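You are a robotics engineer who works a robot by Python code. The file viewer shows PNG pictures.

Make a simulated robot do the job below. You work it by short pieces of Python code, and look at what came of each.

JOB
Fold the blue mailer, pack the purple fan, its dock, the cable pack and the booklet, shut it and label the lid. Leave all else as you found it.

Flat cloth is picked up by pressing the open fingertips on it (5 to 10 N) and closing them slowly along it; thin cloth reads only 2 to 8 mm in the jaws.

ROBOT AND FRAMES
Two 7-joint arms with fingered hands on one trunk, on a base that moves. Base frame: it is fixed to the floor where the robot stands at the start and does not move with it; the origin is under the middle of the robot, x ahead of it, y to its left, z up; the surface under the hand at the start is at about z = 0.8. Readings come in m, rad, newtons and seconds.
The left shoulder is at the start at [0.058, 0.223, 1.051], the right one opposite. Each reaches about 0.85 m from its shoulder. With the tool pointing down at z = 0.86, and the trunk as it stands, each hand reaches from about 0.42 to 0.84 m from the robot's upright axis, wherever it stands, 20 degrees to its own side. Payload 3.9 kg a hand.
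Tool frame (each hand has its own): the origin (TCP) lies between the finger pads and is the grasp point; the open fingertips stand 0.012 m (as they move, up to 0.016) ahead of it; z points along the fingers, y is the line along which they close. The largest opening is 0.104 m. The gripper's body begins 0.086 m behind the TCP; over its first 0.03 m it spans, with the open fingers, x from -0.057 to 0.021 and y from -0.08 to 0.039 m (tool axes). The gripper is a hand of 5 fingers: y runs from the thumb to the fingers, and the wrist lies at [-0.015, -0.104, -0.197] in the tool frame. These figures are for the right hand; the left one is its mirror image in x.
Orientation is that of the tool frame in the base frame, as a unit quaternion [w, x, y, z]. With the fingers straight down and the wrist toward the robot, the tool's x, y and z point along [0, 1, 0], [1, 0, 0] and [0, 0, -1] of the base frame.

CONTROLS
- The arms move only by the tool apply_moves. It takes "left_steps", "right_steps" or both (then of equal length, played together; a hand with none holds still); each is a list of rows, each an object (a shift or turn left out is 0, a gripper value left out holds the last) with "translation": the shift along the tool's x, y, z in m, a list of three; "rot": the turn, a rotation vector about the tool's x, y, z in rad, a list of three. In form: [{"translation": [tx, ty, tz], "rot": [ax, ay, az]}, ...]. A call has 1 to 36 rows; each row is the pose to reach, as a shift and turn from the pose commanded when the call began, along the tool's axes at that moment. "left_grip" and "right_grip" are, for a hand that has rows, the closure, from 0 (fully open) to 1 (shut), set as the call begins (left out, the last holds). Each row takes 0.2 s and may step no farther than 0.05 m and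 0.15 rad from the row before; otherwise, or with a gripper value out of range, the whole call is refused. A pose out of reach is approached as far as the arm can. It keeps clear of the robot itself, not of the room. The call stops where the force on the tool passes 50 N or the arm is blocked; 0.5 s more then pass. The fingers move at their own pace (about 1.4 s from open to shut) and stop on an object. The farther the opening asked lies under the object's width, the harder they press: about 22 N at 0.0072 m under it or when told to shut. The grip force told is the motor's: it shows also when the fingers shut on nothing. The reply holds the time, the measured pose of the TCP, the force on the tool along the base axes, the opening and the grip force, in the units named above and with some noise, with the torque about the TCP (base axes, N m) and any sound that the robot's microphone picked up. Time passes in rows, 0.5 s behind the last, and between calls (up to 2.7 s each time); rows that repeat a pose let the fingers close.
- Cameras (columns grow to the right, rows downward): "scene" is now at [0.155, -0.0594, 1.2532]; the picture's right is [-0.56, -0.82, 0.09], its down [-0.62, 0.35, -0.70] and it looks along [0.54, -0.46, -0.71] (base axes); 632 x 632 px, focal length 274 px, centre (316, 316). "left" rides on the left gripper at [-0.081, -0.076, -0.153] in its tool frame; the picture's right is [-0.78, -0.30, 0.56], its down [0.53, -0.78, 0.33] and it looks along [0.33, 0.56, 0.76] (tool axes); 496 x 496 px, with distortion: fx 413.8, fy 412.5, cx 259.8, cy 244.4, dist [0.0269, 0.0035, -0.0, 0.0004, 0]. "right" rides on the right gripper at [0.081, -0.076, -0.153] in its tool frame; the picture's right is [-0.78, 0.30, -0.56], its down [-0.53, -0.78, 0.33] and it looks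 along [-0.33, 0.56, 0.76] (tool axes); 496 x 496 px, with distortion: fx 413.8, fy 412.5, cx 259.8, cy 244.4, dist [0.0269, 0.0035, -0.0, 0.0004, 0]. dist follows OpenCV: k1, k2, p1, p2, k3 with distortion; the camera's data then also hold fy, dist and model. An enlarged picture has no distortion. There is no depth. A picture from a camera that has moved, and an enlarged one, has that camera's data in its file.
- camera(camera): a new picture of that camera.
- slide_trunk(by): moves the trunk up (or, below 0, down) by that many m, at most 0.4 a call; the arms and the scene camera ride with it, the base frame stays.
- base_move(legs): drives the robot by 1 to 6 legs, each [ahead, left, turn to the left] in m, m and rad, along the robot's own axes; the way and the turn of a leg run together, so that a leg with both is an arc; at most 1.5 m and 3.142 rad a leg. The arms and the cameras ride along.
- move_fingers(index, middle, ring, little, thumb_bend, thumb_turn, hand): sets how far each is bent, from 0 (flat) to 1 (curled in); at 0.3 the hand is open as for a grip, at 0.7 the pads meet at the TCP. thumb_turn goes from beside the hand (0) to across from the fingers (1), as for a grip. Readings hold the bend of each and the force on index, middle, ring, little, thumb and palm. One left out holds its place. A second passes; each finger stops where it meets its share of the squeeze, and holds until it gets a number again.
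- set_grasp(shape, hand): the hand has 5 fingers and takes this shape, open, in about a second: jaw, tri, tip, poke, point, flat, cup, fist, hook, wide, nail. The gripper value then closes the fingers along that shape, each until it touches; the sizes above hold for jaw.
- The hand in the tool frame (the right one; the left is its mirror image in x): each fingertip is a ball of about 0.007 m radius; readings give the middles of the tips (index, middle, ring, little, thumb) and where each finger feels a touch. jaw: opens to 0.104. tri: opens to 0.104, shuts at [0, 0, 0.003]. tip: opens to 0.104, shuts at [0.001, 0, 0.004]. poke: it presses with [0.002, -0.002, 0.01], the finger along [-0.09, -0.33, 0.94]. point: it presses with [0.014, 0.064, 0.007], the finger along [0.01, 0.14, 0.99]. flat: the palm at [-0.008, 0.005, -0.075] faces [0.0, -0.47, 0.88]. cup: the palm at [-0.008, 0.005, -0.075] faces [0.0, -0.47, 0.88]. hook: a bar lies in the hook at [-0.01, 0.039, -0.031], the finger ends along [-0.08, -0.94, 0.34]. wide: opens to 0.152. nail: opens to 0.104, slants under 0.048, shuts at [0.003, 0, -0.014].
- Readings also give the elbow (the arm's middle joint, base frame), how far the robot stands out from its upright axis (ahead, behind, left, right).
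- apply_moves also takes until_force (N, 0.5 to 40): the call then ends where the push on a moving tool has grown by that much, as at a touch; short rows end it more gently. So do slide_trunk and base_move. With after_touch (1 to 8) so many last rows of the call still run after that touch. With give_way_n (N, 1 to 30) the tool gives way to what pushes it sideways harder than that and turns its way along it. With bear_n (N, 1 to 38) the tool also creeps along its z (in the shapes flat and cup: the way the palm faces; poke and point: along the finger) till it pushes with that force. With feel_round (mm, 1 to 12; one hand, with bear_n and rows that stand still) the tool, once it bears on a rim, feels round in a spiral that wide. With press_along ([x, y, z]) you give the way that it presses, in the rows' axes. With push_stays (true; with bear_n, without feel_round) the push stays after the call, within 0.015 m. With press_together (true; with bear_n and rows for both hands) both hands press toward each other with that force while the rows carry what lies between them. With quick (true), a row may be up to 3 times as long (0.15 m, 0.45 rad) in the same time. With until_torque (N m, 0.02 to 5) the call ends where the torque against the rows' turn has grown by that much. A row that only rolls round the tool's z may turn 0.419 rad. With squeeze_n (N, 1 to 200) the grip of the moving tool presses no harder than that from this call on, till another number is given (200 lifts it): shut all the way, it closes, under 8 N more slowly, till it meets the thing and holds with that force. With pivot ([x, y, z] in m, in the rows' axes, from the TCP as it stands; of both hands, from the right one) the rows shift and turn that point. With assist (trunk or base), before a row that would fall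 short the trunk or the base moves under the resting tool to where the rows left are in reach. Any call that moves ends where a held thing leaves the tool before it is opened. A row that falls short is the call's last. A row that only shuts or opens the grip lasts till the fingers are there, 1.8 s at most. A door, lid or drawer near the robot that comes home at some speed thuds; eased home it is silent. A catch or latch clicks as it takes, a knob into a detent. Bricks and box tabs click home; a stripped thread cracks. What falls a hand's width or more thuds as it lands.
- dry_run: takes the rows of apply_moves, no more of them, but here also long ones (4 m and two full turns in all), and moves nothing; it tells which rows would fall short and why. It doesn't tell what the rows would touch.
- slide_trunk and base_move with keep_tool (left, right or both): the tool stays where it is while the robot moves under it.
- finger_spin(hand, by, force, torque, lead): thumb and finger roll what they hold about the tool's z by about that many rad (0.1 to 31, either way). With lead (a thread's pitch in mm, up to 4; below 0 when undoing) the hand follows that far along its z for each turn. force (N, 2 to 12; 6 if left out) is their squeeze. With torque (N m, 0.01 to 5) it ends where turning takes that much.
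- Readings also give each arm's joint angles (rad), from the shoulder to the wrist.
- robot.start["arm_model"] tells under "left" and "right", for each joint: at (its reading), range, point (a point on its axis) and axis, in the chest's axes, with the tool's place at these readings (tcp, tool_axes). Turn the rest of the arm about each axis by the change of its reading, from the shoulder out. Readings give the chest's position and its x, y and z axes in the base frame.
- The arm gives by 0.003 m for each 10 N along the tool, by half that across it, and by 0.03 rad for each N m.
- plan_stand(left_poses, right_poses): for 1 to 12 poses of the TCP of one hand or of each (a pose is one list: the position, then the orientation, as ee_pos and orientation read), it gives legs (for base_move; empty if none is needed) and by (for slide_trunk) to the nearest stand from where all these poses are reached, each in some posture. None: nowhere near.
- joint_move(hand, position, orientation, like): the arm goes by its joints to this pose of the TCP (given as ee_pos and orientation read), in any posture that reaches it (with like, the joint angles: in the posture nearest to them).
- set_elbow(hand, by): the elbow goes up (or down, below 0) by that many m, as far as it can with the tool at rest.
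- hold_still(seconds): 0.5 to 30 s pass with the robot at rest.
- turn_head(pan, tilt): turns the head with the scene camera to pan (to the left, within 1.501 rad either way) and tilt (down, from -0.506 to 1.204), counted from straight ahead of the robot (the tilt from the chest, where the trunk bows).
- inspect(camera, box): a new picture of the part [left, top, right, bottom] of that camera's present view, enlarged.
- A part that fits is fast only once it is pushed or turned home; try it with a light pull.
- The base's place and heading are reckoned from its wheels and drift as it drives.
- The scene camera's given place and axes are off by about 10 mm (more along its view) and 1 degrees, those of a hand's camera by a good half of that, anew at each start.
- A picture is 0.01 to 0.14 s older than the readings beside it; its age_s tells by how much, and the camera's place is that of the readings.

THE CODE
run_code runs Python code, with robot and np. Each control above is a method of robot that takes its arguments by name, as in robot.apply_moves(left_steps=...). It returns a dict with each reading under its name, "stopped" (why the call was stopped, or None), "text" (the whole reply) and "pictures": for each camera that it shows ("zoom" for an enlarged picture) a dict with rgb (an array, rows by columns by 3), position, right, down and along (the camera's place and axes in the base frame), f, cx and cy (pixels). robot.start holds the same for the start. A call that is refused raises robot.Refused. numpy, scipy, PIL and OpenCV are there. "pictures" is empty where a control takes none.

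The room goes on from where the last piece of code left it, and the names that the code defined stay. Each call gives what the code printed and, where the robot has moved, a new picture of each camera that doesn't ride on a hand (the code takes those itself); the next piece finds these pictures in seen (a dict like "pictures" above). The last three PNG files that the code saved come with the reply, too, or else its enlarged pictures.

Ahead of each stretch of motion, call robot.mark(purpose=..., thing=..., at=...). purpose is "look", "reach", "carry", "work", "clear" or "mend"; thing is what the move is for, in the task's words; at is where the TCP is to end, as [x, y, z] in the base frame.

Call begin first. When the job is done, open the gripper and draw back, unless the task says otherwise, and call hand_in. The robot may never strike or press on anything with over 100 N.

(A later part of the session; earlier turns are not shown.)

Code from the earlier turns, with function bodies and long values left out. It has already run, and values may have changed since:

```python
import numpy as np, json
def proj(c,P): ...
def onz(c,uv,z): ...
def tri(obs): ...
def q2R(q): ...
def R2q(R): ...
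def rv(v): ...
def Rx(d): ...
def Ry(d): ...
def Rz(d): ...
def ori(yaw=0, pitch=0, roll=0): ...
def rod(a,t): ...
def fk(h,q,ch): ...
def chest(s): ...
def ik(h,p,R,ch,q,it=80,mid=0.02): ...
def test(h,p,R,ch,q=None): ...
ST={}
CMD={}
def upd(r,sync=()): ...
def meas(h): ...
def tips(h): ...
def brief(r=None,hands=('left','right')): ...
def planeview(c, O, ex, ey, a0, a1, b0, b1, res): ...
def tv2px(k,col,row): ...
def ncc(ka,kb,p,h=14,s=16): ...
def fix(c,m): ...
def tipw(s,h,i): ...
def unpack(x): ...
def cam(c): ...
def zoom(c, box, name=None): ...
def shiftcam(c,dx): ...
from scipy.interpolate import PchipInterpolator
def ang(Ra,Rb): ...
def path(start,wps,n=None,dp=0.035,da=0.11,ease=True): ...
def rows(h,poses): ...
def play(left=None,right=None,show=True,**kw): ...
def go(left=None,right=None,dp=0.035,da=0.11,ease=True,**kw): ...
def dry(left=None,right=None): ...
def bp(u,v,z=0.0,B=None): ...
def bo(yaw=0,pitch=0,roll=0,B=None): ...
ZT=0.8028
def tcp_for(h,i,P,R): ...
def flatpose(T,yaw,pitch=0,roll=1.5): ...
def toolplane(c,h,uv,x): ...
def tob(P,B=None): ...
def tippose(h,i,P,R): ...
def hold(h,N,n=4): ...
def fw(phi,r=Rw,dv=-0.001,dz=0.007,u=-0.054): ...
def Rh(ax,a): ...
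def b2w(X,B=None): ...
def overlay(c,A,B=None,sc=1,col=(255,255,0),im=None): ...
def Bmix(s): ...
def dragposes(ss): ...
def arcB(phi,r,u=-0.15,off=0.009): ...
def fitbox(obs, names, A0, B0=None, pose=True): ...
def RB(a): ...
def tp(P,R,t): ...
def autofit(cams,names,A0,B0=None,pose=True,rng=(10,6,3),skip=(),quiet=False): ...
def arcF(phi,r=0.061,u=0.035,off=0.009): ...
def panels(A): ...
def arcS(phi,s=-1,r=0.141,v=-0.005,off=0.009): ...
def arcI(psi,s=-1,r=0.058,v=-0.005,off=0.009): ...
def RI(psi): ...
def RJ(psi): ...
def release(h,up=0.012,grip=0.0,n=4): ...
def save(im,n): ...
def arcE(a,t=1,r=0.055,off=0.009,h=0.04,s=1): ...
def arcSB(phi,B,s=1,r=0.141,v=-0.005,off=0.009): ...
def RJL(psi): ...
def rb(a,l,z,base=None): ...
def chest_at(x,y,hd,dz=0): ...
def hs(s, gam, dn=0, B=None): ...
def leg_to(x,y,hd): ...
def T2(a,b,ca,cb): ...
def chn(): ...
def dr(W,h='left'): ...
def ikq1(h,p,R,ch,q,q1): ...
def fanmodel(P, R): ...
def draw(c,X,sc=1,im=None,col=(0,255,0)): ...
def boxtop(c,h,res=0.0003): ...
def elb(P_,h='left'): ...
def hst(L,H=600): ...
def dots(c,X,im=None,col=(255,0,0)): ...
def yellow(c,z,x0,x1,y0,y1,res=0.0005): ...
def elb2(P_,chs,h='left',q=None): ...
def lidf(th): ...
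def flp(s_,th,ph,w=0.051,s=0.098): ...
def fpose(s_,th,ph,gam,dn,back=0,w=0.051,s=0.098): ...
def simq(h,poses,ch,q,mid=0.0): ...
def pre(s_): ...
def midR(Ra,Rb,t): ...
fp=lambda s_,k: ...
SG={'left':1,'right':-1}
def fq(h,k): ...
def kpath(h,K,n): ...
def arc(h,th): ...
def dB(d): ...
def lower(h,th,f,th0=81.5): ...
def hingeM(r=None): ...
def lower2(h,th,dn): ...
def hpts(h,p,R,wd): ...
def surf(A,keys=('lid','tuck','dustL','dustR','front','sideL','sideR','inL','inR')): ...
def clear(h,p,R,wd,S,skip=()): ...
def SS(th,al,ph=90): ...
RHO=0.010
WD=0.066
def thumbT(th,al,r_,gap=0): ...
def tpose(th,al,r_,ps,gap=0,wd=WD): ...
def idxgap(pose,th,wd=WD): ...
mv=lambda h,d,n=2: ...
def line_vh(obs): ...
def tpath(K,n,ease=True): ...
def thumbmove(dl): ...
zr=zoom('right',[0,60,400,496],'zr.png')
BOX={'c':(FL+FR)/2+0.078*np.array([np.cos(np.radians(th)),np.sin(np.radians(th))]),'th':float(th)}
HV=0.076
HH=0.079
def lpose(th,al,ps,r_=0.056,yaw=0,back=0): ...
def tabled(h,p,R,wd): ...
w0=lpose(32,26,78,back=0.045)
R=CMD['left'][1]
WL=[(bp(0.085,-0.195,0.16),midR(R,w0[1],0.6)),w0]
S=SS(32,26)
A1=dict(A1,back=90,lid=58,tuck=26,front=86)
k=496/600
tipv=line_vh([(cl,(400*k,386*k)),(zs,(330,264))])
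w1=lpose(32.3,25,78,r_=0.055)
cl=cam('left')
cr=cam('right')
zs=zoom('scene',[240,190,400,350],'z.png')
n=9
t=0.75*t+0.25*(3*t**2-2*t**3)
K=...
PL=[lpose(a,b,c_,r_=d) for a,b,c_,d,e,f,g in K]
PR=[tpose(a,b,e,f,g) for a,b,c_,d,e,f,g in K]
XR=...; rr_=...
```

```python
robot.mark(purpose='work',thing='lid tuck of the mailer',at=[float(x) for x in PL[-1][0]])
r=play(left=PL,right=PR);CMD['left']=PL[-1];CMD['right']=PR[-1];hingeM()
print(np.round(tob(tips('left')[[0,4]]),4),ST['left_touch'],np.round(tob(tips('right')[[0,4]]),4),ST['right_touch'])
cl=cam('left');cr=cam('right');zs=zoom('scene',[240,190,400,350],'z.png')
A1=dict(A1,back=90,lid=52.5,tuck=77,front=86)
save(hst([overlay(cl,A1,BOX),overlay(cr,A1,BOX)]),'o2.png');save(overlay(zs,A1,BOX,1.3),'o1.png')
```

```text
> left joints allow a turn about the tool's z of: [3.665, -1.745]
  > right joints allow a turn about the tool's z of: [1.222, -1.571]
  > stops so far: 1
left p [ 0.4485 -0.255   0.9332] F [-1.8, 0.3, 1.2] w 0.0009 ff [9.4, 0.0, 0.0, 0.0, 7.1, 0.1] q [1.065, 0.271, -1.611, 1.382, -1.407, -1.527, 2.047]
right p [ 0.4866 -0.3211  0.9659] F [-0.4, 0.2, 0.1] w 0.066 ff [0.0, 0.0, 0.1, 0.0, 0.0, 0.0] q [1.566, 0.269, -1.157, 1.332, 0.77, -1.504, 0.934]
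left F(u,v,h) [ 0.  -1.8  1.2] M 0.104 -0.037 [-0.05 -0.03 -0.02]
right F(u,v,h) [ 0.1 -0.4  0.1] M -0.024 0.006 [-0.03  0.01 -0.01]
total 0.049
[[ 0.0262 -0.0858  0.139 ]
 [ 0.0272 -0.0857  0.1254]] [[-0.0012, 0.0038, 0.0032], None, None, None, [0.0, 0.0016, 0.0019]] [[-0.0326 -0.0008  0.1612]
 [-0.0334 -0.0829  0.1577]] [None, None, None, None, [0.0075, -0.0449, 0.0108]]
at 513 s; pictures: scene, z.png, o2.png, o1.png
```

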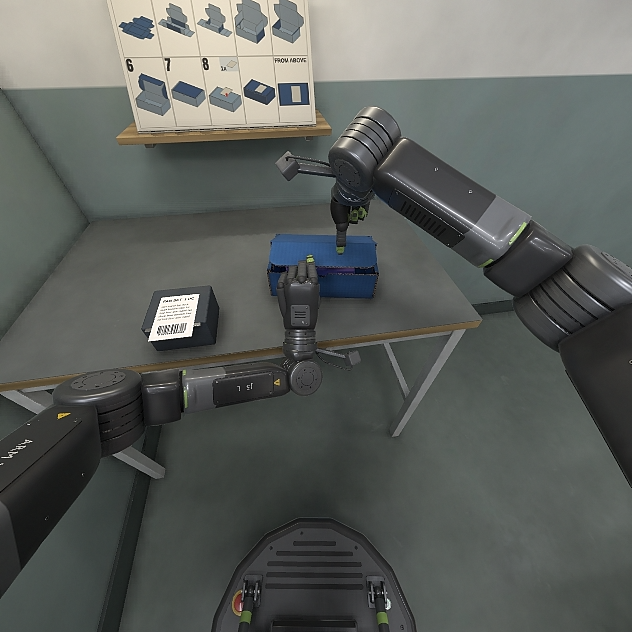

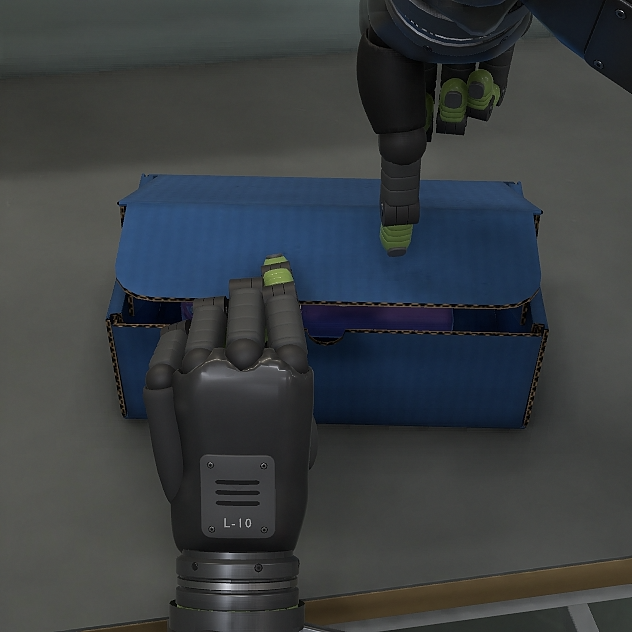

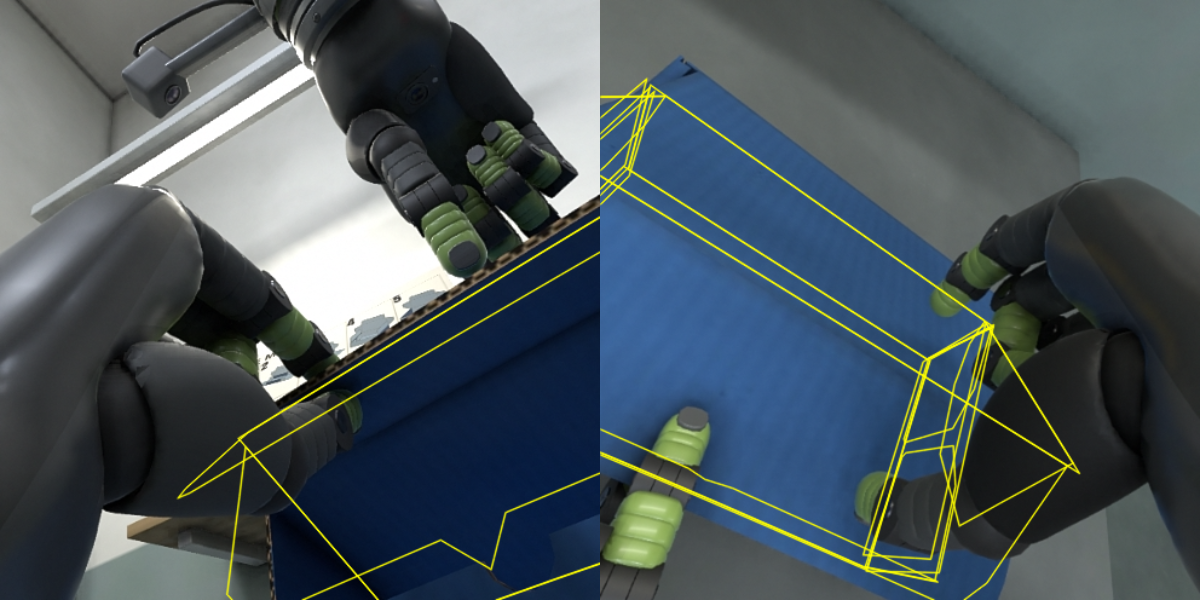

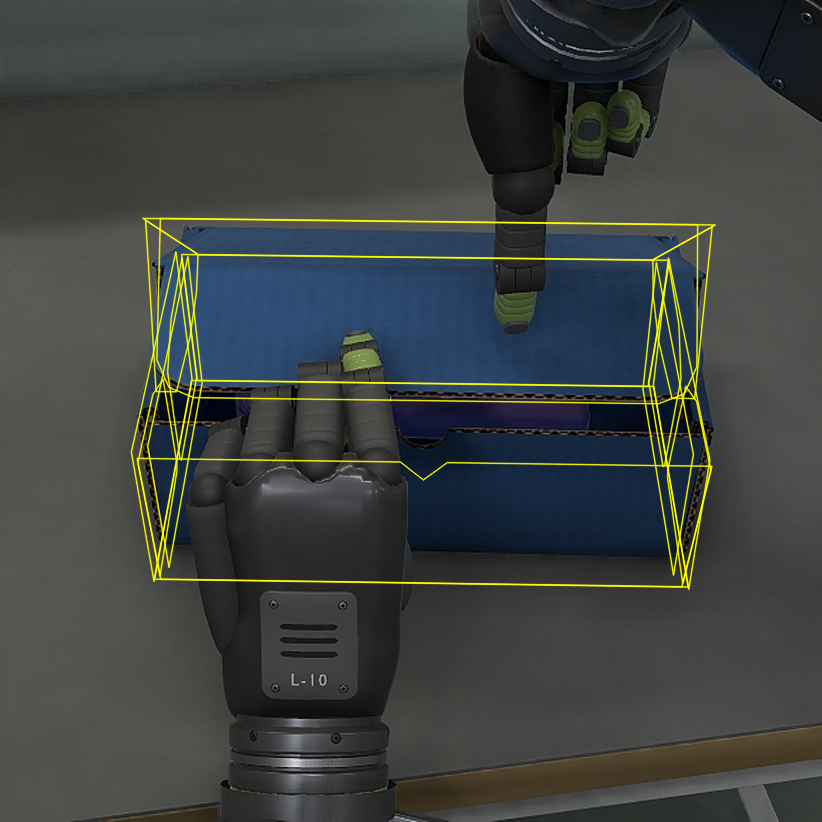

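```python
def boxfrom(c_,pl,pr):
    FL=onz(c_,pl,0.801)[:2];FR=onz(c_,pr,0.801)[:2]
    th=np.degrees(np.arctan2(-(FL-FR)[0],(FL-FR)[1]))
    return {'c':(FL+FR)/2+0.078*np.array([np.cos(np.radians(th)),np.sin(np.radians(th))]),'th':float(th)}
Bnow=boxfrom(zs,(124,417),(525,427));print(Bnow)
BOX=Bnow
print('pin',tob(tips('left')[[0,4]]).mean(0),'R thumb',tob(tips('right')[4]))
k=496/600
print('tip',line_vh([(cl,(450*k,298*k)),(zs,(330,305))]),'crease',line_vh([(cl,(500*k,366*k)),(zs,(330,207))]))
pin=tob(tips('left')[[0,4]]).mean(0)
# target: box drawn 0.045 toward the robot, lid at 40
Bt={'c':Bnow['c']-0.045*np.array([np.cos(np.radians(Bnow['th'])),np.sin(np.radians(Bnow['th']))]),'th':Bnow['th']}
BOX=Bt;UL=float(pin[0])
def rpose(th,s,gap=0,ps=2,u=0.02):
    t=np.radians(th);P=np.array([HV,HH])+s*np.array([-np.cos(t),np.sin(t)])+(RHO+gap)*np.array([np.sin(t),np.cos(t)])
    return tp(bp(u,*P),bo(0,ps),[0,-0.0075,0.003])
wl=lpose(40,24,80,r_=0.055);wr=rpose(40,0.045,0.008)
print(tob(CMD['left'][0]),tob(wl[0]),tob(CMD['right'][0]),tob(wr[0]))
o,q=simq('right',path(CMD['right'],[wr]),chn(),np.array(ST['right_joint angles']));print(np.round(o[-1],2),clear('right',*wr,0.001,SS(40,24),skip=(4,)))
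q=np.array(ST['left_joint angles'])
for kk in((40,24,80),(40,45,88),(40,65,96),(40,87,103)):
    w_=lpose(*kk,r_=0.055);o,q=simq('left',[w_],chn(),q);print(kk,np.round(o[-1],2),tabled('left',*w_,0.003),clear('left',*w_,0.003,{'f':SS(40,kk[1])['front']}))
```

```text
{'c': array([ 0.5583, -0.2996]), 'th': -9.068553136124809}
pin [ 0.0264 -0.1125  0.1322] R thumb [[-0.0336 -0.1088  0.1577]]
tip [-0.1302  0.1298] crease [-0.0564  0.1392]
[[ 0.0297 -0.0679  0.1326]] [[ 0.0264 -0.0936  0.1901]] [[-0.0346 -0.0211  0.1606]] [[0.02   0.0605 0.125 ]]
[ 1.63 -0.1  -1.17  0.56  0.77 -1.19  0.7   0.19 -0.4   1.08  0.46 -0.28  1.12  0.    0.  ] (0.0123, 'lid', 5)
(40, 24, 80) [ 1.12  0.39 -1.47  1.84 -1.01 -1.4   1.63  0.2   0.1   0.93  0.22 -0.2   0.92  0.    0.  ] (np.float64(0.128), 18) (0.0856, 'f', 5)
(40, 45, 88) [ 1.08  0.36 -1.53  1.72 -1.23 -1.43  1.78  0.19  0.09  0.91  0.23 -0.21  0.88  0.    0.  ] (np.float64(0.09), 18) (0.0636, 'f', 5)
(40, 65, 96) [ 1.05  0.32 -1.57  1.53 -1.41 -1.49  1.94  0.18  0.08  0.9   0.25 -0.21  0.83  0.    0.  ] (np.float64(0.052), 18) (0.0406, 'f', 5)
(40, 87, 103) [ 1.04  0.24 -1.6   1.3  -1.53 -1.56  2.11  0.18  0.06  0.9   0.28 -0.21  0.79  0.    0.  ] (np.float64(0.02), 18) (0.0166, 'f', 5)
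at 513 s; pictures: none, as the robot has not moved
```

```python
wr=rpose(40,0.045,0.008,ps=5)
n=9
PR=path(CMD['right'],[(bp(-0.025,0.015,0.198),bo(0,4)),(bp(0.005,0.052,0.175),bo(0,5)),wr],n=n)
PL=[CMD['left']]+path(CMD['left'],[wl],n=n-1)
robot.mark(purpose='mend',thing='mailer (slid back; lid lifted again for the tuck)',at=[float(x) for x in wl[0]])
r=play(left=PL,right=PR,right_grip=0.99);CMD['left']=PL[-1];CMD['right']=PR[-1];hingeM()
print(np.round(tob(tips('left')[[0,4]]),4),ST['left_touch'],np.round(tob(tips('right')[[0,4]]),4),ST['right_touch'])
cl=cam('left');cr=cam('right');zs=zoom('scene',[235,180,405,350],'z.png')
A1=dict(A1,back=90,lid=50,tuck=24,front=86)
save(hst([overlay(cl,A1,BOX),overlay(cr,A1,BOX)]),'o2.png');save(overlay(zs,A1,BOX,1.3),'o1.png')
```

```text
> left joints allow a turn about the tool's z of: [3.316, -2.094]
  > right joints allow a turn about the tool's z of: [0.349, -0.698]
  > stops so far: 1
left p [ 0.4222 -0.2538  0.9909] F [1.0, 0.5, -0.4] w 0.0003 ff [7.1, 0.1, 0.0, 0.1, 7.4, 0.0] q [1.138, 0.391, -1.497, 1.852, -1.004, -1.428, 1.641]
right p [ 0.5779 -0.2802  0.9278] F [-0.8, -0.9, -0.1] w 0.0 ff [0.0, 0.1, 0.0, 0.0, 0.0, 0.1] q [1.665, -0.038, -1.377, 0.686, 0.885, -1.141, 0.827]
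left F(u,v,h) [ 0.7  0.9 -0.4] M 0.03 0.004 [-0.04  0.01  0.  ]
right F(u,v,h) [-1.  -0.6 -0.1] M -0.031 -0.006 [-0.04  0.    0.01]
total -0.004
[[ 0.0228 -0.0913  0.1955]
 [ 0.0233 -0.0953  0.1834]] [[-0.0002, 0.0035, 0.0033], None, None, None, [-0.0004, 0.0003, 0.003]] [[0.0238 0.0662 0.1215]
 [0.0227 0.055  0.1208]] [None, None, None, None, [0.0075, -0.0449, 0.0108]]
at 516 s; pictures: scene, z.png, o2.png, o1.png
```

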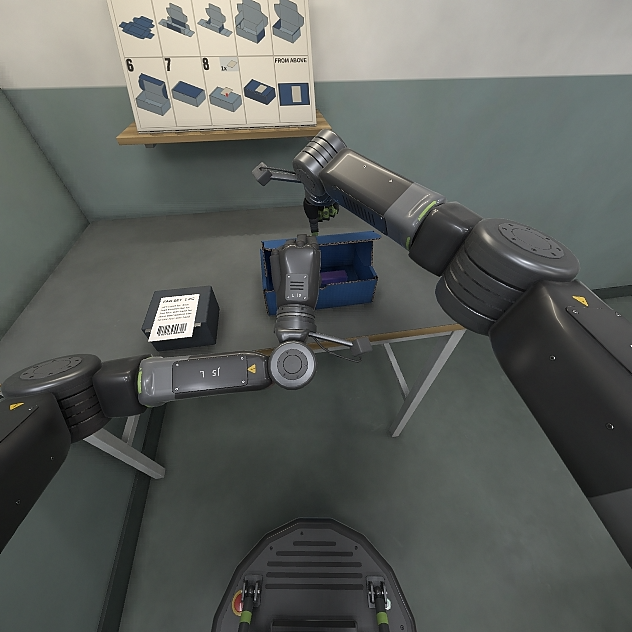

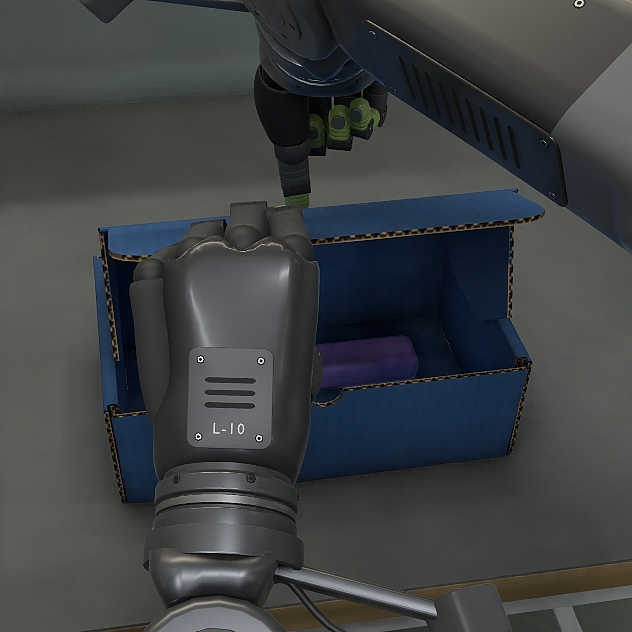

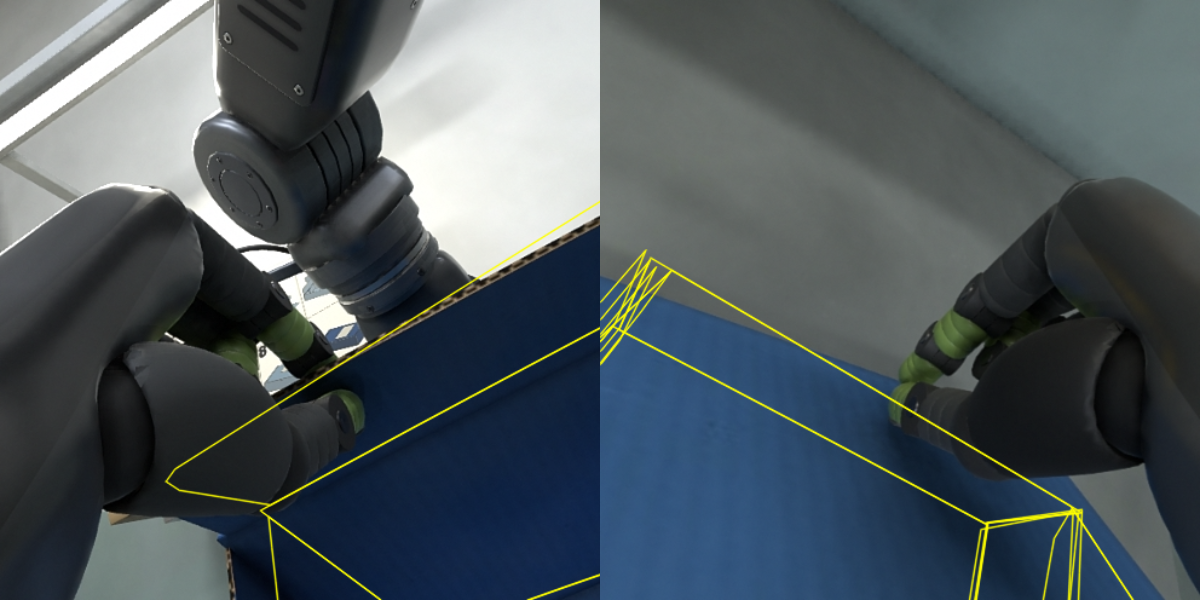

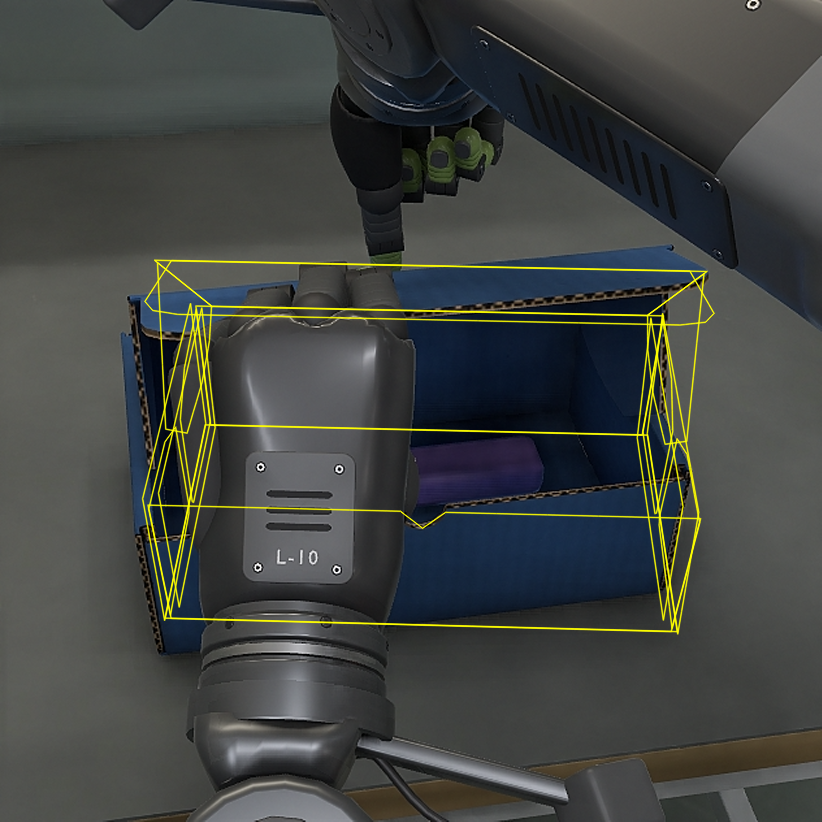

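```python
B0=boxfrom(zs,(124,503),(512,455));print(B0)
B1,A1=autofit([zs,cr,cl],['lid','tuck'],dict(A1,lid=52,tuck=19),B0,rng=(8,5,3),skip=('dustL','dustR'))
BOX=B0
k=496/600
print('tip',line_vh([(cl,(500*k,269*k)),(zs,(400,234))]),'crease',line_vh([(cl,(500*k,400*k)),(zs,(400,200))]))
print('pin',tob(tips('left')[[0,4]]).mean(0),'R',tob(tips('right')[[0,4]]))
print('hinge',tob(onz(cr,(200*k,335*k),ZT+0.081)),tob(onz(cr,(50*k,289*k),ZT+0.081)))
save(hst([overlay(cl,A1,B1),overlay(cr,A1,B1)]),'o2.png');save(overlay(zs,A1,B1,1.3),'o1.png')
```

```text
{'c': array([ 0.5195, -0.2771]), 'th': 2.7172611321829927}
{'c': array([ 0.5159, -0.2748]), 'th': 2.98} {'back': 90.0, 'lid': 50.8, 'front': 86.0, 'sideR': 92.4, 'sideL': 90.0, 'earBR': 90.0, 'earFR': 90.0, 'inR': 180.0, 'earBL': 90.0, 'earFL': 90.0, 'inL': 180.0, 'dustR': 89.0, 'dustL': 89.0, 'tuck': 23.0} 209 med 0.35
tip [-0.1095  0.1951] crease [-0.036   0.1677]
pin [ 0.0264 -0.093   0.1895] R [[-0.0054  0.0632  0.1215]
 [-0.0042  0.052   0.1208]]
hinge [[0.0258 0.0829 0.081 ]] [[0.0848 0.0794 0.081 ]]
at 516 s; pictures: o2.png, o1.png
```

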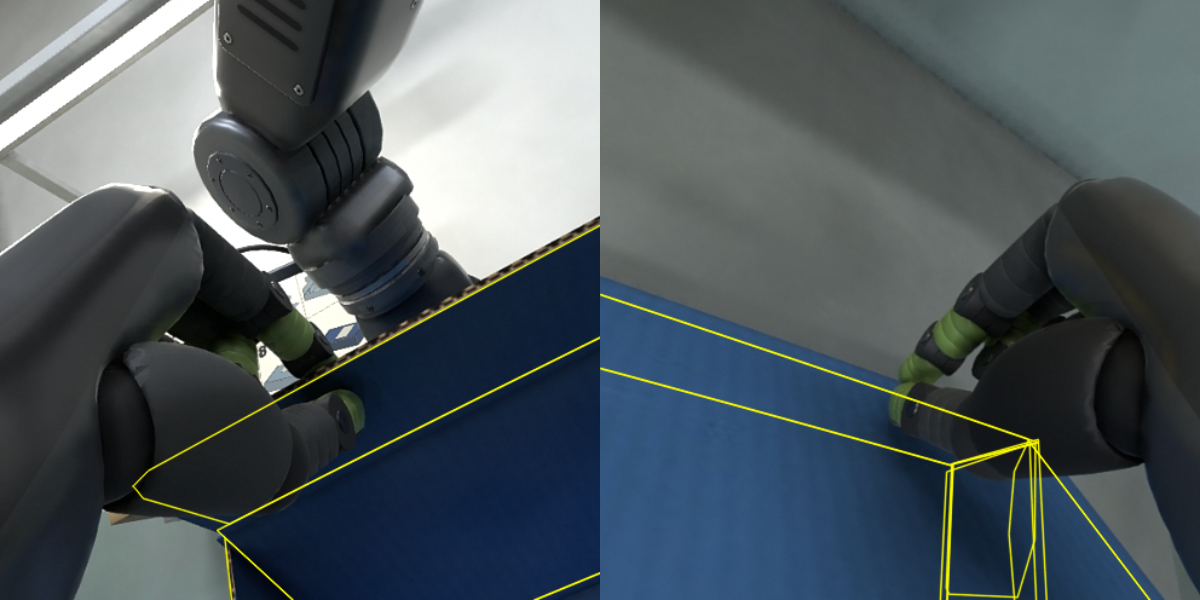

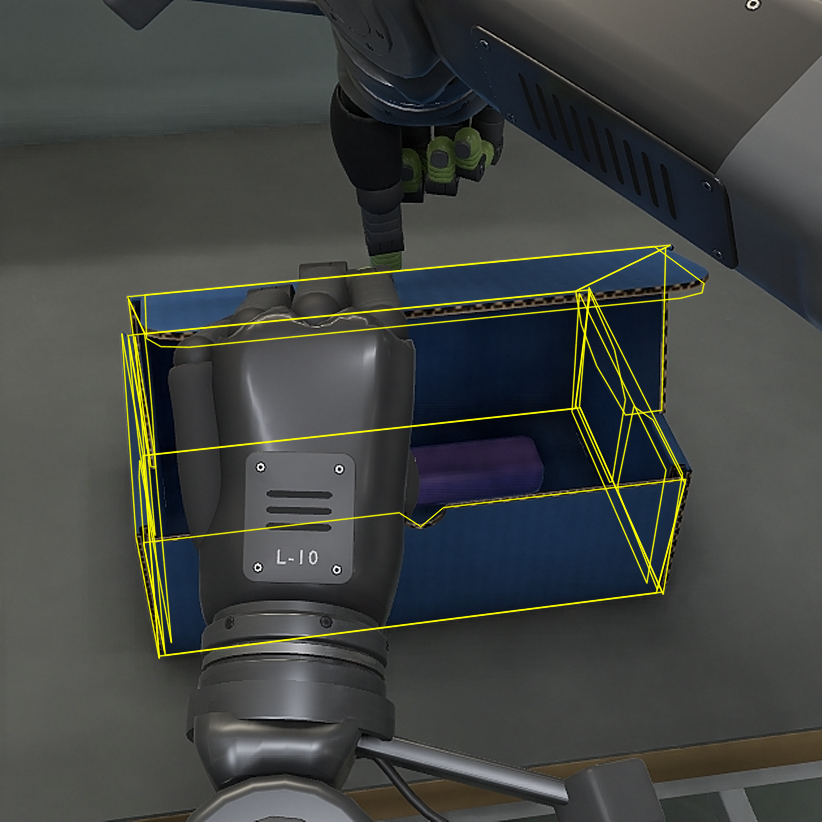

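```python
BOX={'c':np.array([0.5178,-0.276]),'th':2.9};HV=0.078
pin=tob(tips('left')[[0,4]]).mean(0);print(pin,thumbT(39,21,0.057,-RHO))
L0=CMD['left'];Lp=L0[0]+L0[1]@[0,0,0.003]
def lrel(th,al,ps,dv=0,r_=0.057,dh=0):
    d=thumbT(th,al,r_,-RHO)-thumbT(39,21,0.057,-RHO)
    return tp(Lp+dB([0,d[0]+dv,d[1]+dh]),ori(-9,ps),[0,0,0.003])
offR=tob(meas('right')[0])[0]-tob(CMD['right'][0])[0];print(offR)
def rrel(th,s,gap=0,u=0.018,ps=5):
    t=np.radians(th);P=np.array([HV,HH])+s*np.array([-np.cos(t),np.sin(t)])+(RHO+gap)*np.array([np.sin(t),np.cos(t)])
    return tp(bp(u,P[0]-offR[1],P[1]-offR[2]),ori(-6,ps),[0,-0.0065,0.003])
wr=rrel(39,0.043,-0.001)
PR=path(CMD['right'],[(( CMD['right'][0]+wr[0])/2+[0,0,0.003],wr[1]),wr],n=3)
PL=[L0]*2+[lrel(39,a,p_,dv) for a,p_,dv in((24,81,0.001),(31,84,0.003),(39,87,0.005),(47,90,0.006),(54,92.5,0.006),(59,94,0.006))]
print([tabled('left',*x,0.003) for x in (PL[-1],lrel(39,87,102,0.005))])
robot.mark(purpose='work',thing='lid tuck of the mailer',at=[float(x) for x in PL[-1][0]])
r=play(left=PL,right=PR,squeeze_n=11,left_grip=1);CMD['left']=PL[-1];CMD['right']=PR[-1];hingeM()
print(np.round(tob(tips('left')[[0,4]]),4),ST['left_touch'],np.round(tob(tips('right')[[0,4]]),4),ST['right_touch'])
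cl=cam('left');cr=cam('right');zs=zoom('scene',[235,180,405,350],'z.png')
A1=dict(A1,back=90,lid=51,tuck=55,front=86)
save(hst([overlay(cl,A1,BOX),overlay(cr,A1,BOX)]),'o2.png');save(overlay(zs,A1,BOX,1.3),'o1.png')
```

```text
[ 0.0256 -0.0913  0.1895] [-0.0916  0.1901]
[ 0.002   0.0015 -0.0004]
[(np.float64(0.056), 18), (np.float64(0.016), 18)]
  > left joints allow a turn about the tool's z of: [3.316, -1.92]
  > right joints allow a turn about the tool's z of: [0.349, -0.698]
  > stops so far: 1
left p [ 0.425  -0.2541  0.956 ] F [-9.4, -0.6, 3.6] w 0.0 ff [14.0, 0.0, 0.1, 0.0, 8.9, 0.0] q [1.079, 0.328, -1.602, 1.573, -1.354, -1.504, 1.925]
right p [ 0.5705 -0.2563  0.9216] F [3.3, 1.2, 2.5] w 0.0 ff [0.0, 0.1, 0.1, 0.0, 0.1, 0.0] q [1.674, -0.065, -1.447, 0.688, 0.946, -1.107, 0.831]
left F(u,v,h) [-0.1 -9.4  3.6] M -0.088 -0.068 [-0.04 -0.07 -0.03]
right F(u,v,h) [1.  3.4 2.5] M 0.195 0.02 [ 0.    0.02 -0.03]
total 0.058
[[ 0.0227 -0.0877  0.1615]
 [ 0.0244 -0.0897  0.1488]] [[-0.0015, 0.0035, 0.0052], None, None, None, [-0.002, 0.0016, 0.0024]] [[0.0169 0.0592 0.1143]
 [0.0152 0.0506 0.1163]] [None, None, None, None, [0.0075, -0.0449, 0.0108]]
at 519 s; pictures: scene, z.png, o2.png, o1.png
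```

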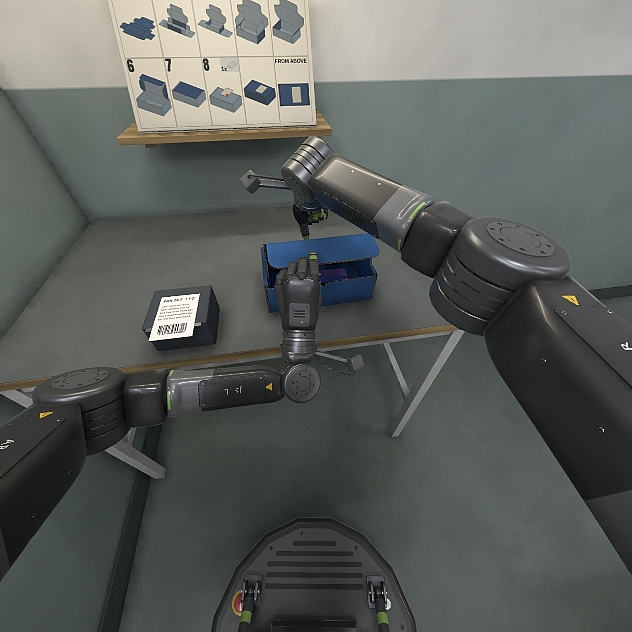

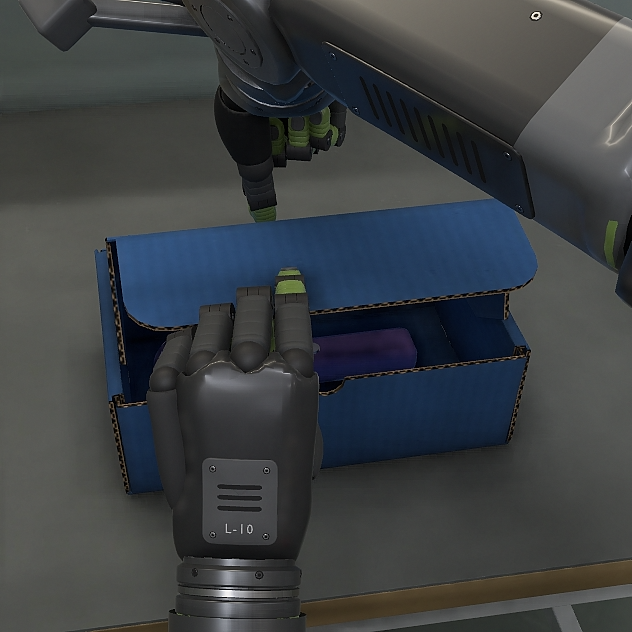

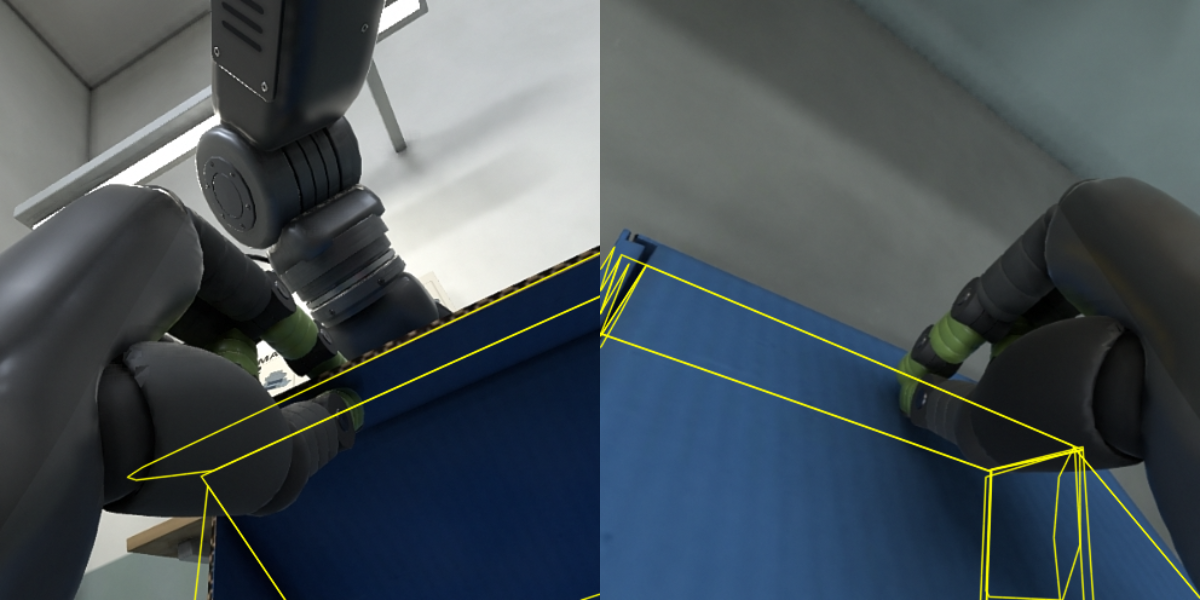

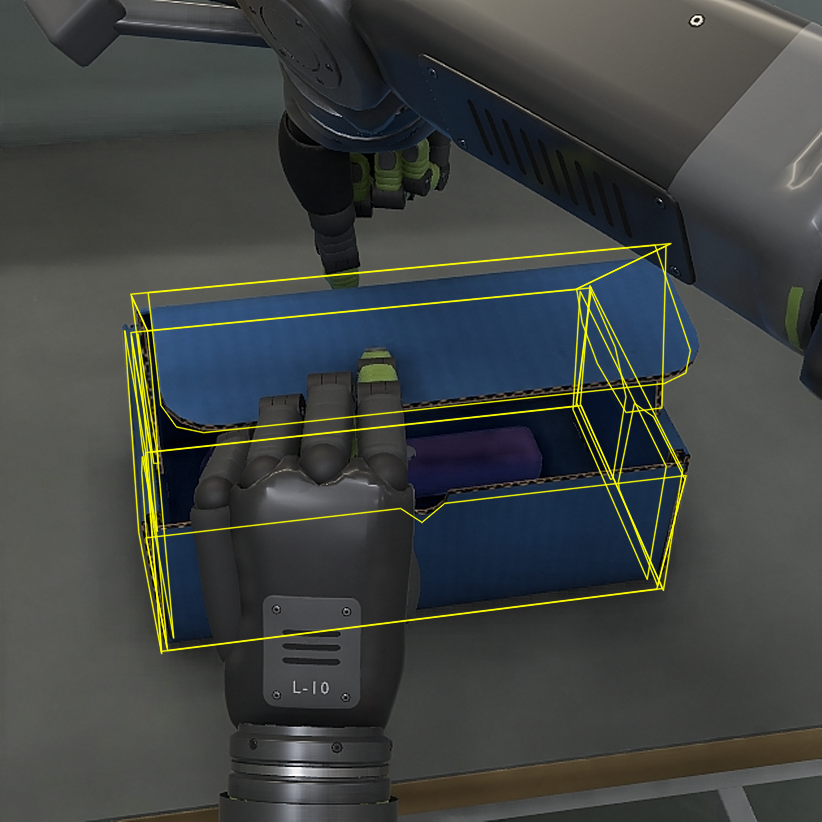

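```python
L1=CMD['left'];Lp1=L1[0]+L1[1]@[0,0,0.003]
PL=[tp(Lp1+dB([0,a,b]),ori(-9,p_),[0,0,0.003]) for a,b,p_ in((0.001,-0.004,95),(0.0035,-0.009,96.5),(0.007,-0.014,98),(0.011,-0.019,99.5),(0.0145,-0.0225,101))]
R1=CMD['right'];PR=[(R1[0]+dB([0,0,0.002])*f,R1[1]) for f in(0,0,0.3,0.7,1)]
print(tabled('left',*PL[-1],0.003))
r=play(left=PL,right=PR);CMD['left']=PL[-1];CMD['right']=PR[-1];hingeM()
print(np.round(tob(tips('left')[[0,4]]),4),ST['left_touch'],np.round(tob(tips('right')[[0,4]]),4),ST['right_touch'])
cl=cam('left');cr=cam('right');zs=zoom('scene',[235,180,405,350],'z.png')
B1,A1=autofit([zs,cr,cl],['lid','tuck'],dict(A1,lid=54,tuck=74),{'c':BOX['c']+[0.008,0],'th':BOX['th']},rng=(8,5,3),skip=('dustL','dustR'))
save(hst([overlay(cl,A1,B1),overlay(cr,A1,B1)]),'o2.png');save(overlay(zs,A1,B1,1.3),'o1.png')
```

```text
(np.float64(0.019), 18)
  > left joints allow a turn about the tool's z of: [3.84, -1.396]
  > right joints allow a turn about the tool's z of: [0.349, -0.698]
  > stops so far: 1
left p [ 0.4421 -0.2537  0.93  ] F [-3.6, 0.0, 0.7] w 0.0005 ff [12.1, 0.0, 0.0, 0.1, 9.8, 0.1] q [1.052, 0.258, -1.63, 1.325, -1.482, -1.564, 2.107]
right p [ 0.5702 -0.2553  0.9225] F [1.1, -0.6, 1.9] w 0.0 ff [0.0, 0.0, 0.0, 0.0, 0.1, 0.0] q [1.677, -0.066, -1.445, 0.688, 0.946, -1.11, 0.831]
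left F(u,v,h) [ 0.2 -3.6  0.7] M -0.067 -0.019 [-0.01 -0.02 -0.01]
right F(u,v,h) [-0.7  1.1  1.9] M 0.09 -0.017 [-0.06 -0.02  0.05]
total -0.013
[[ 0.0257 -0.0723  0.1354]
 [ 0.0251 -0.0703  0.1231]] [[-0.0014, 0.0024, 0.004], None, None, None, [-0.0018, -0.0002, 0.0027]] [[0.0195 0.0543 0.1164]
 [0.0102 0.0521 0.1187]] [None, None, None, None, [0.0075, -0.0449, 0.0108]]
{'c': array([ 0.5298, -0.2751]), 'th': 1.78} {'back': 90.0, 'lid': 53.1, 'front': 86.0, 'sideR': 92.4, 'sideL': 90.0, 'earBR': 90.0, 'earFR': 90.0, 'inR': 180.0, 'earBL': 90.0, 'earFL': 90.0, 'inL': 180.0, 'dustR': 89.0, 'dustL': 89.0, 'tuck': 69.9} 134 med 0.38
at 522 s; pictures: scene, z.png, o2.png, o1.png
```

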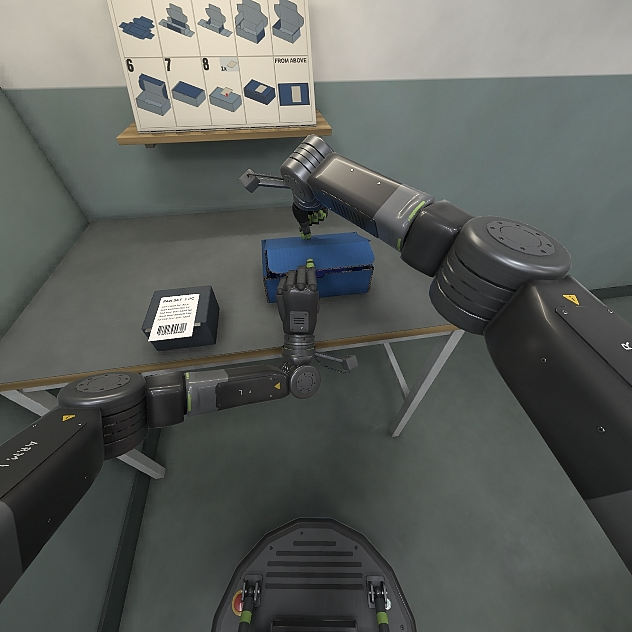

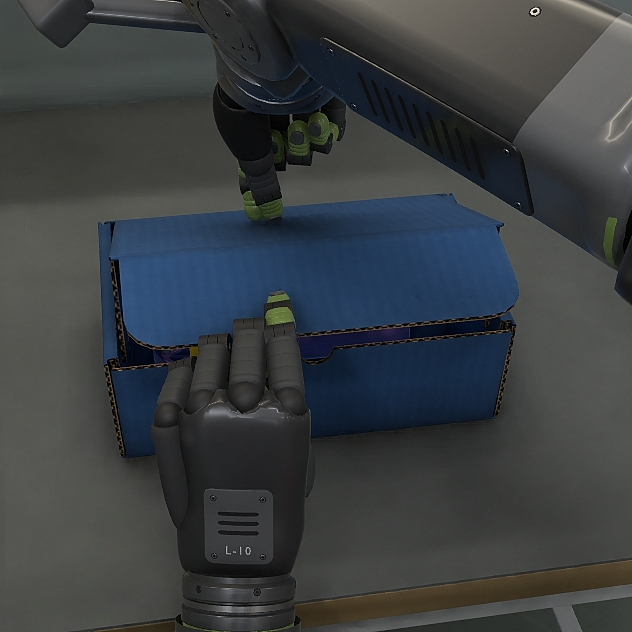

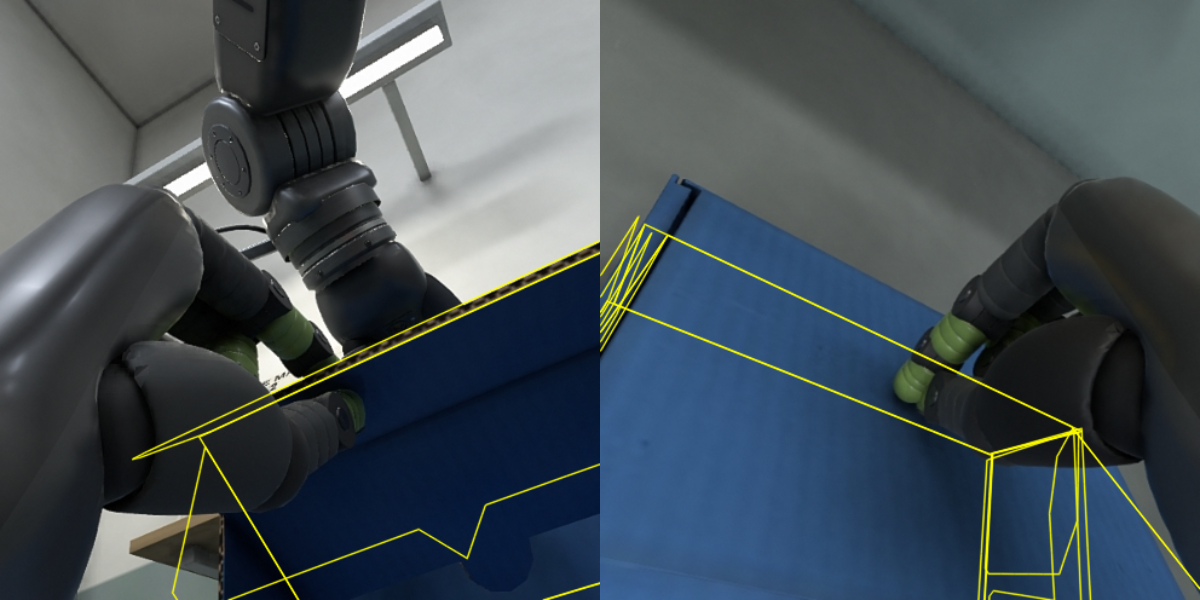

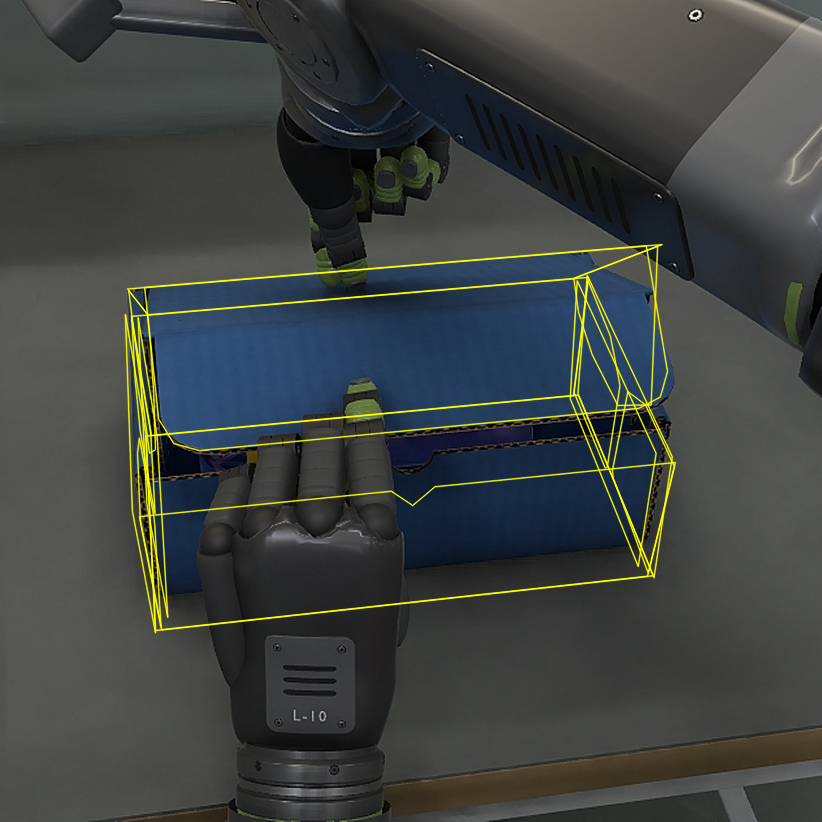

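```python
Bnow=boxfrom(zs,(122,457),(497,416));print(Bnow);BOX=Bnow
k=496/600
print('pin',tob(tips('left')[[0,4]]).mean(0),'hinge',tob(onz(cr,(200*k,249*k),ZT+0.081)))
print('tip',line_vh([(cl,(500*k,291*k)),(zs,(380,330))]),'crease',line_vh([(cl,(500*k,387*k)),(zs,(380,238))]))
print(ST['robot x, y, heading'])
Bt={'c':np.array([0.522,-0.268]),'th':1.5};BOX=Bt
def bpose(v=0.098,h=0.06,ps=3,u=0.02,wd=0.01): return tp(bp(u,v,h),bo(0,ps),[0,-wd/2-0.007,0.003])
for bx,by,hd in((-0.07,-0.19,3),(-0.09,-0.19,3),(-0.10,-0.19,5)):
    ch=chest_at(bx,by,hd);print(bx,by,hd)
    q=np.array(ST['right_joint angles']);o,q=simq('right',[CMD['right']]*3+path(CMD['right'],[bpose(0.115)]),ch,q);print(' R',np.round(o[-1],2))
    q=np.array(ST['left_joint angles']);o,q=simq('left',[CMD['left']]*3,ch,q);print(' L',np.round(o[-1],2))
    st=CMD['left']
    for w_ in [tp(bp(0.026,*thumbT(45,a,0.055,-RHO)),ori(-7,p_),[0,0,0.003]) for a,p_ in((22,76),(88,99))]+[(bp(0.026,-0.09,0.1),ori(-7,52)),(np.array([0.29,-0.08,0.93]),ori(0,60)),(np.array([0.30,0.015,0.90]),ori(2,62)),(np.array([0.345,0.015,0.8775]),ori(2,62))]:
        o,q=simq('left',path(st,[w_]),ch,q);st=w_;print(' L',np.round(o[-1],2),tabled('left',*w_,0.003))
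BOX=Bnow
```

```text
{'c': array([ 0.5582, -0.2777]), 'th': 1.9520385678442318}
pin [ 0.0272 -0.112   0.1293] hinge [[0.0686 0.0693 0.081 ]]
tip [-0.1324  0.1252] crease [-0.0595  0.1344]
[-0.1495, -0.1901, -0.129]
-0.07 -0.19 3
 R [ 1.58  0.28 -1.48  1.01  0.94 -1.08  0.89  0.3  -0.46  1.06  0.53 -0.26  1.06  0.    0.  ]
 L [ 1.01  0.13 -1.71  1.43 -1.54 -1.56  1.99  0.21  0.07  0.88  0.28 -0.21  0.79  0.    0.  ]
 L [ 1.08  0.2  -1.47  1.96 -0.95 -1.43  1.42  0.23  0.1   0.91  0.23 -0.2   0.96  0.    0.  ] (np.float64(0.145), 18)
 L [ 1.01  0.15 -1.65  1.51 -1.51 -1.51  1.91  0.21  0.08  0.88  0.28 -0.21  0.81  0.    0.  ] (np.float64(0.022), 18)
 L [ 0.95  0.19 -1.41  1.97 -0.63 -1.46  1.31  0.2   0.09  0.88  0.22 -0.2   0.94  0.    0.  ] (np.float64(0.085), 4)
 L [ 0.76  0.65 -1.62  2.51 -1.11 -1.72  1.27  0.11  0.23  0.87  0.08 -0.07  0.92  0.02  0.07] (np.float64(0.123), 4)
 L [ 0.74  1.07 -1.65  2.51 -1.18 -1.56  1.67  0.05  0.32  0.95  0.08  0.02  0.89  0.01  0.03] (np.float64(0.089), 4)
 L [ 0.8   1.02 -1.61  2.39 -1.09 -1.48  1.75  0.06  0.31  0.94  0.12  0.02  0.88  0.    0.  ] (np.float64(0.058), 5)
-0.09 -0.19 3
 R [ 1.59  0.21 -1.47  0.85  0.97 -1.03  0.8   0.29 -0.44  1.06  0.53 -0.26  1.06  0.    0.  ]
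 L [ 1.03  0.11 -1.7   1.36 -1.53 -1.54  2.05  0.2   0.07  0.89  0.28 -0.21  0.79  0.    0.  ]
 L [ 1.11  0.2  -1.46  1.9  -0.93 -1.39  1.46  0.21  0.1   0.92  0.23 -0.2   0.96  0.    0.  ] (np.float64(0.145), 18)
 L [ 1.03  0.14 -1.63  1.44 -1.5  -1.49  1.96  0.2   0.08  0.89  0.28 -0.21  0.81  0.    0.  ] (np.float64(0.022), 18)
 L [ 0.98  0.19 -1.39  1.92 -0.6  -1.42  1.33  0.19  0.09  0.88  0.22 -0.2   0.94  0.    0.  ] (np.float64(0.085), 4)
 L [ 0.79  0.66 -1.57  2.51 -1.03 -1.68  1.3   0.1   0.23  0.88  0.07 -0.07  0.93  0.01  0.03] (np.float64(0.123), 4)
 L [ 0.75  1.05 -1.59  2.51 -1.11 -1.51  1.68  0.03  0.32  0.95  0.08  0.02  0.9   0.    0.  ] (np.float64(0.089), 4)
 L [ 0.8   1.   -1.56  2.35 -1.04 -1.43  1.76  0.05  0.31  0.94  0.12  0.02  0.88  0.    0.  ] (np.float64(0.058), 5)
-0.1 -0.19 5
 R [ 1.59  0.24 -1.46  0.83  0.97 -1.03  0.78  0.29 -0.44  1.06  0.53 -0.26  1.06  0.    0.  ]
 L [ 1.04  0.06 -1.7   1.29 -1.52 -1.51  2.1   0.18  0.06  0.89  0.28 -0.21  0.79  0.    0.  ]
 L [ 1.12  0.16 -1.45  1.84 -0.92 -1.35  1.49  0.19  0.1   0.92  0.23 -0.2   0.96  0.    0.  ] (np.float64(0.145), 18)
 L [ 1.04  0.09 -1.63  1.38 -1.5  -1.46  2.01  0.18  0.07  0.89  0.28 -0.21  0.81  0.    0.  ] (np.float64(0.022), 18)
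 L [ 1.    0.16 -1.39  1.86 -0.58 -1.37  1.34  0.17  0.09  0.89  0.22 -0.2   0.94  0.    0.  ] (np.float64(0.085), 4)
 L [ 0.81  0.64 -1.54  2.51 -0.98 -1.63  1.32  0.08  0.23  0.88  0.07 -0.07  0.94  0.    0.  ] (np.float64(0.123), 4)
 L [ 0.77  1.02 -1.55  2.47 -1.06 -1.45  1.67  0.01  0.32  0.94  0.08  0.02  0.9   0.    0.  ] (np.float64(0.089), 4)
 L [ 0.82  0.96 -1.52  2.31 -1.01 -1.38  1.75  0.03  0.31  0.94  0.12  0.02  0.88  0.    0.  ] (np.float64(0.058), 5)
at 522 s; pictures: none, as the robot has not moved
```

```python
robot.mark(purpose='mend',thing='mailer (right hand as a stop behind it)',at=[0.625,-0.245,0.865])
leg=leg_to(-0.105,-0.19,5);print(leg)
pb={h:meas(h) for h in SG};cb=dict(CMD)
r=upd(robot.base_move(legs=[leg],keep_tool='both'),('left','right'));brief(r);print(ST['robot x, y, heading'])
for h in SG: print(h,meas(h)[0]-pb[h][0],ang(meas(h)[1],pb[h][1]))
cl=cam('left');cr=cam('right');c=cam('scene')
u_,v_=proj(c,bp(0,0,0.06));zs=zoom('scene',[u_-90,v_-90,u_+90,v_+90],'z.png')
A1=dict(A1,back=90,lid=68,tuck=30,front=86)
save(hst([overlay(cl,A1,BOX),overlay(cr,A1,BOX)]),'o2.png');save(overlay(zs,A1,BOX,1.3),'o1.png')
```

```text
[0.04457504272494681, 0.0010304890942378026, 0.2162664625997165]
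  > stops so far: 1
left p [ 0.4447 -0.2506  0.9298] F [-2.8, 0.4, 2.1] w 0.0005 ff [11.0, 0.1, 0.0, 0.1, 9.1, 0.0] q [1.038, 0.052, -1.695, 1.285, -1.525, -1.517, 2.107]
right p [ 0.5717 -0.252   0.9221] F [0.4, 0.2, 0.8] w 0.0 ff [0.0, 0.0, 0.0, 0.1, 0.0, 0.0] q [1.658, 0.442, -1.457, 1.365, 0.86, -1.342, 1.159]
[-0.1053, -0.1899, 0.093]
left [ 0.0026  0.0031 -0.0002] 0.009483929450126348
right [ 0.0015  0.0033 -0.0004] 0.010919140218245808
at 526 s; pictures: scene, z.png, o2.png, o1.png
```

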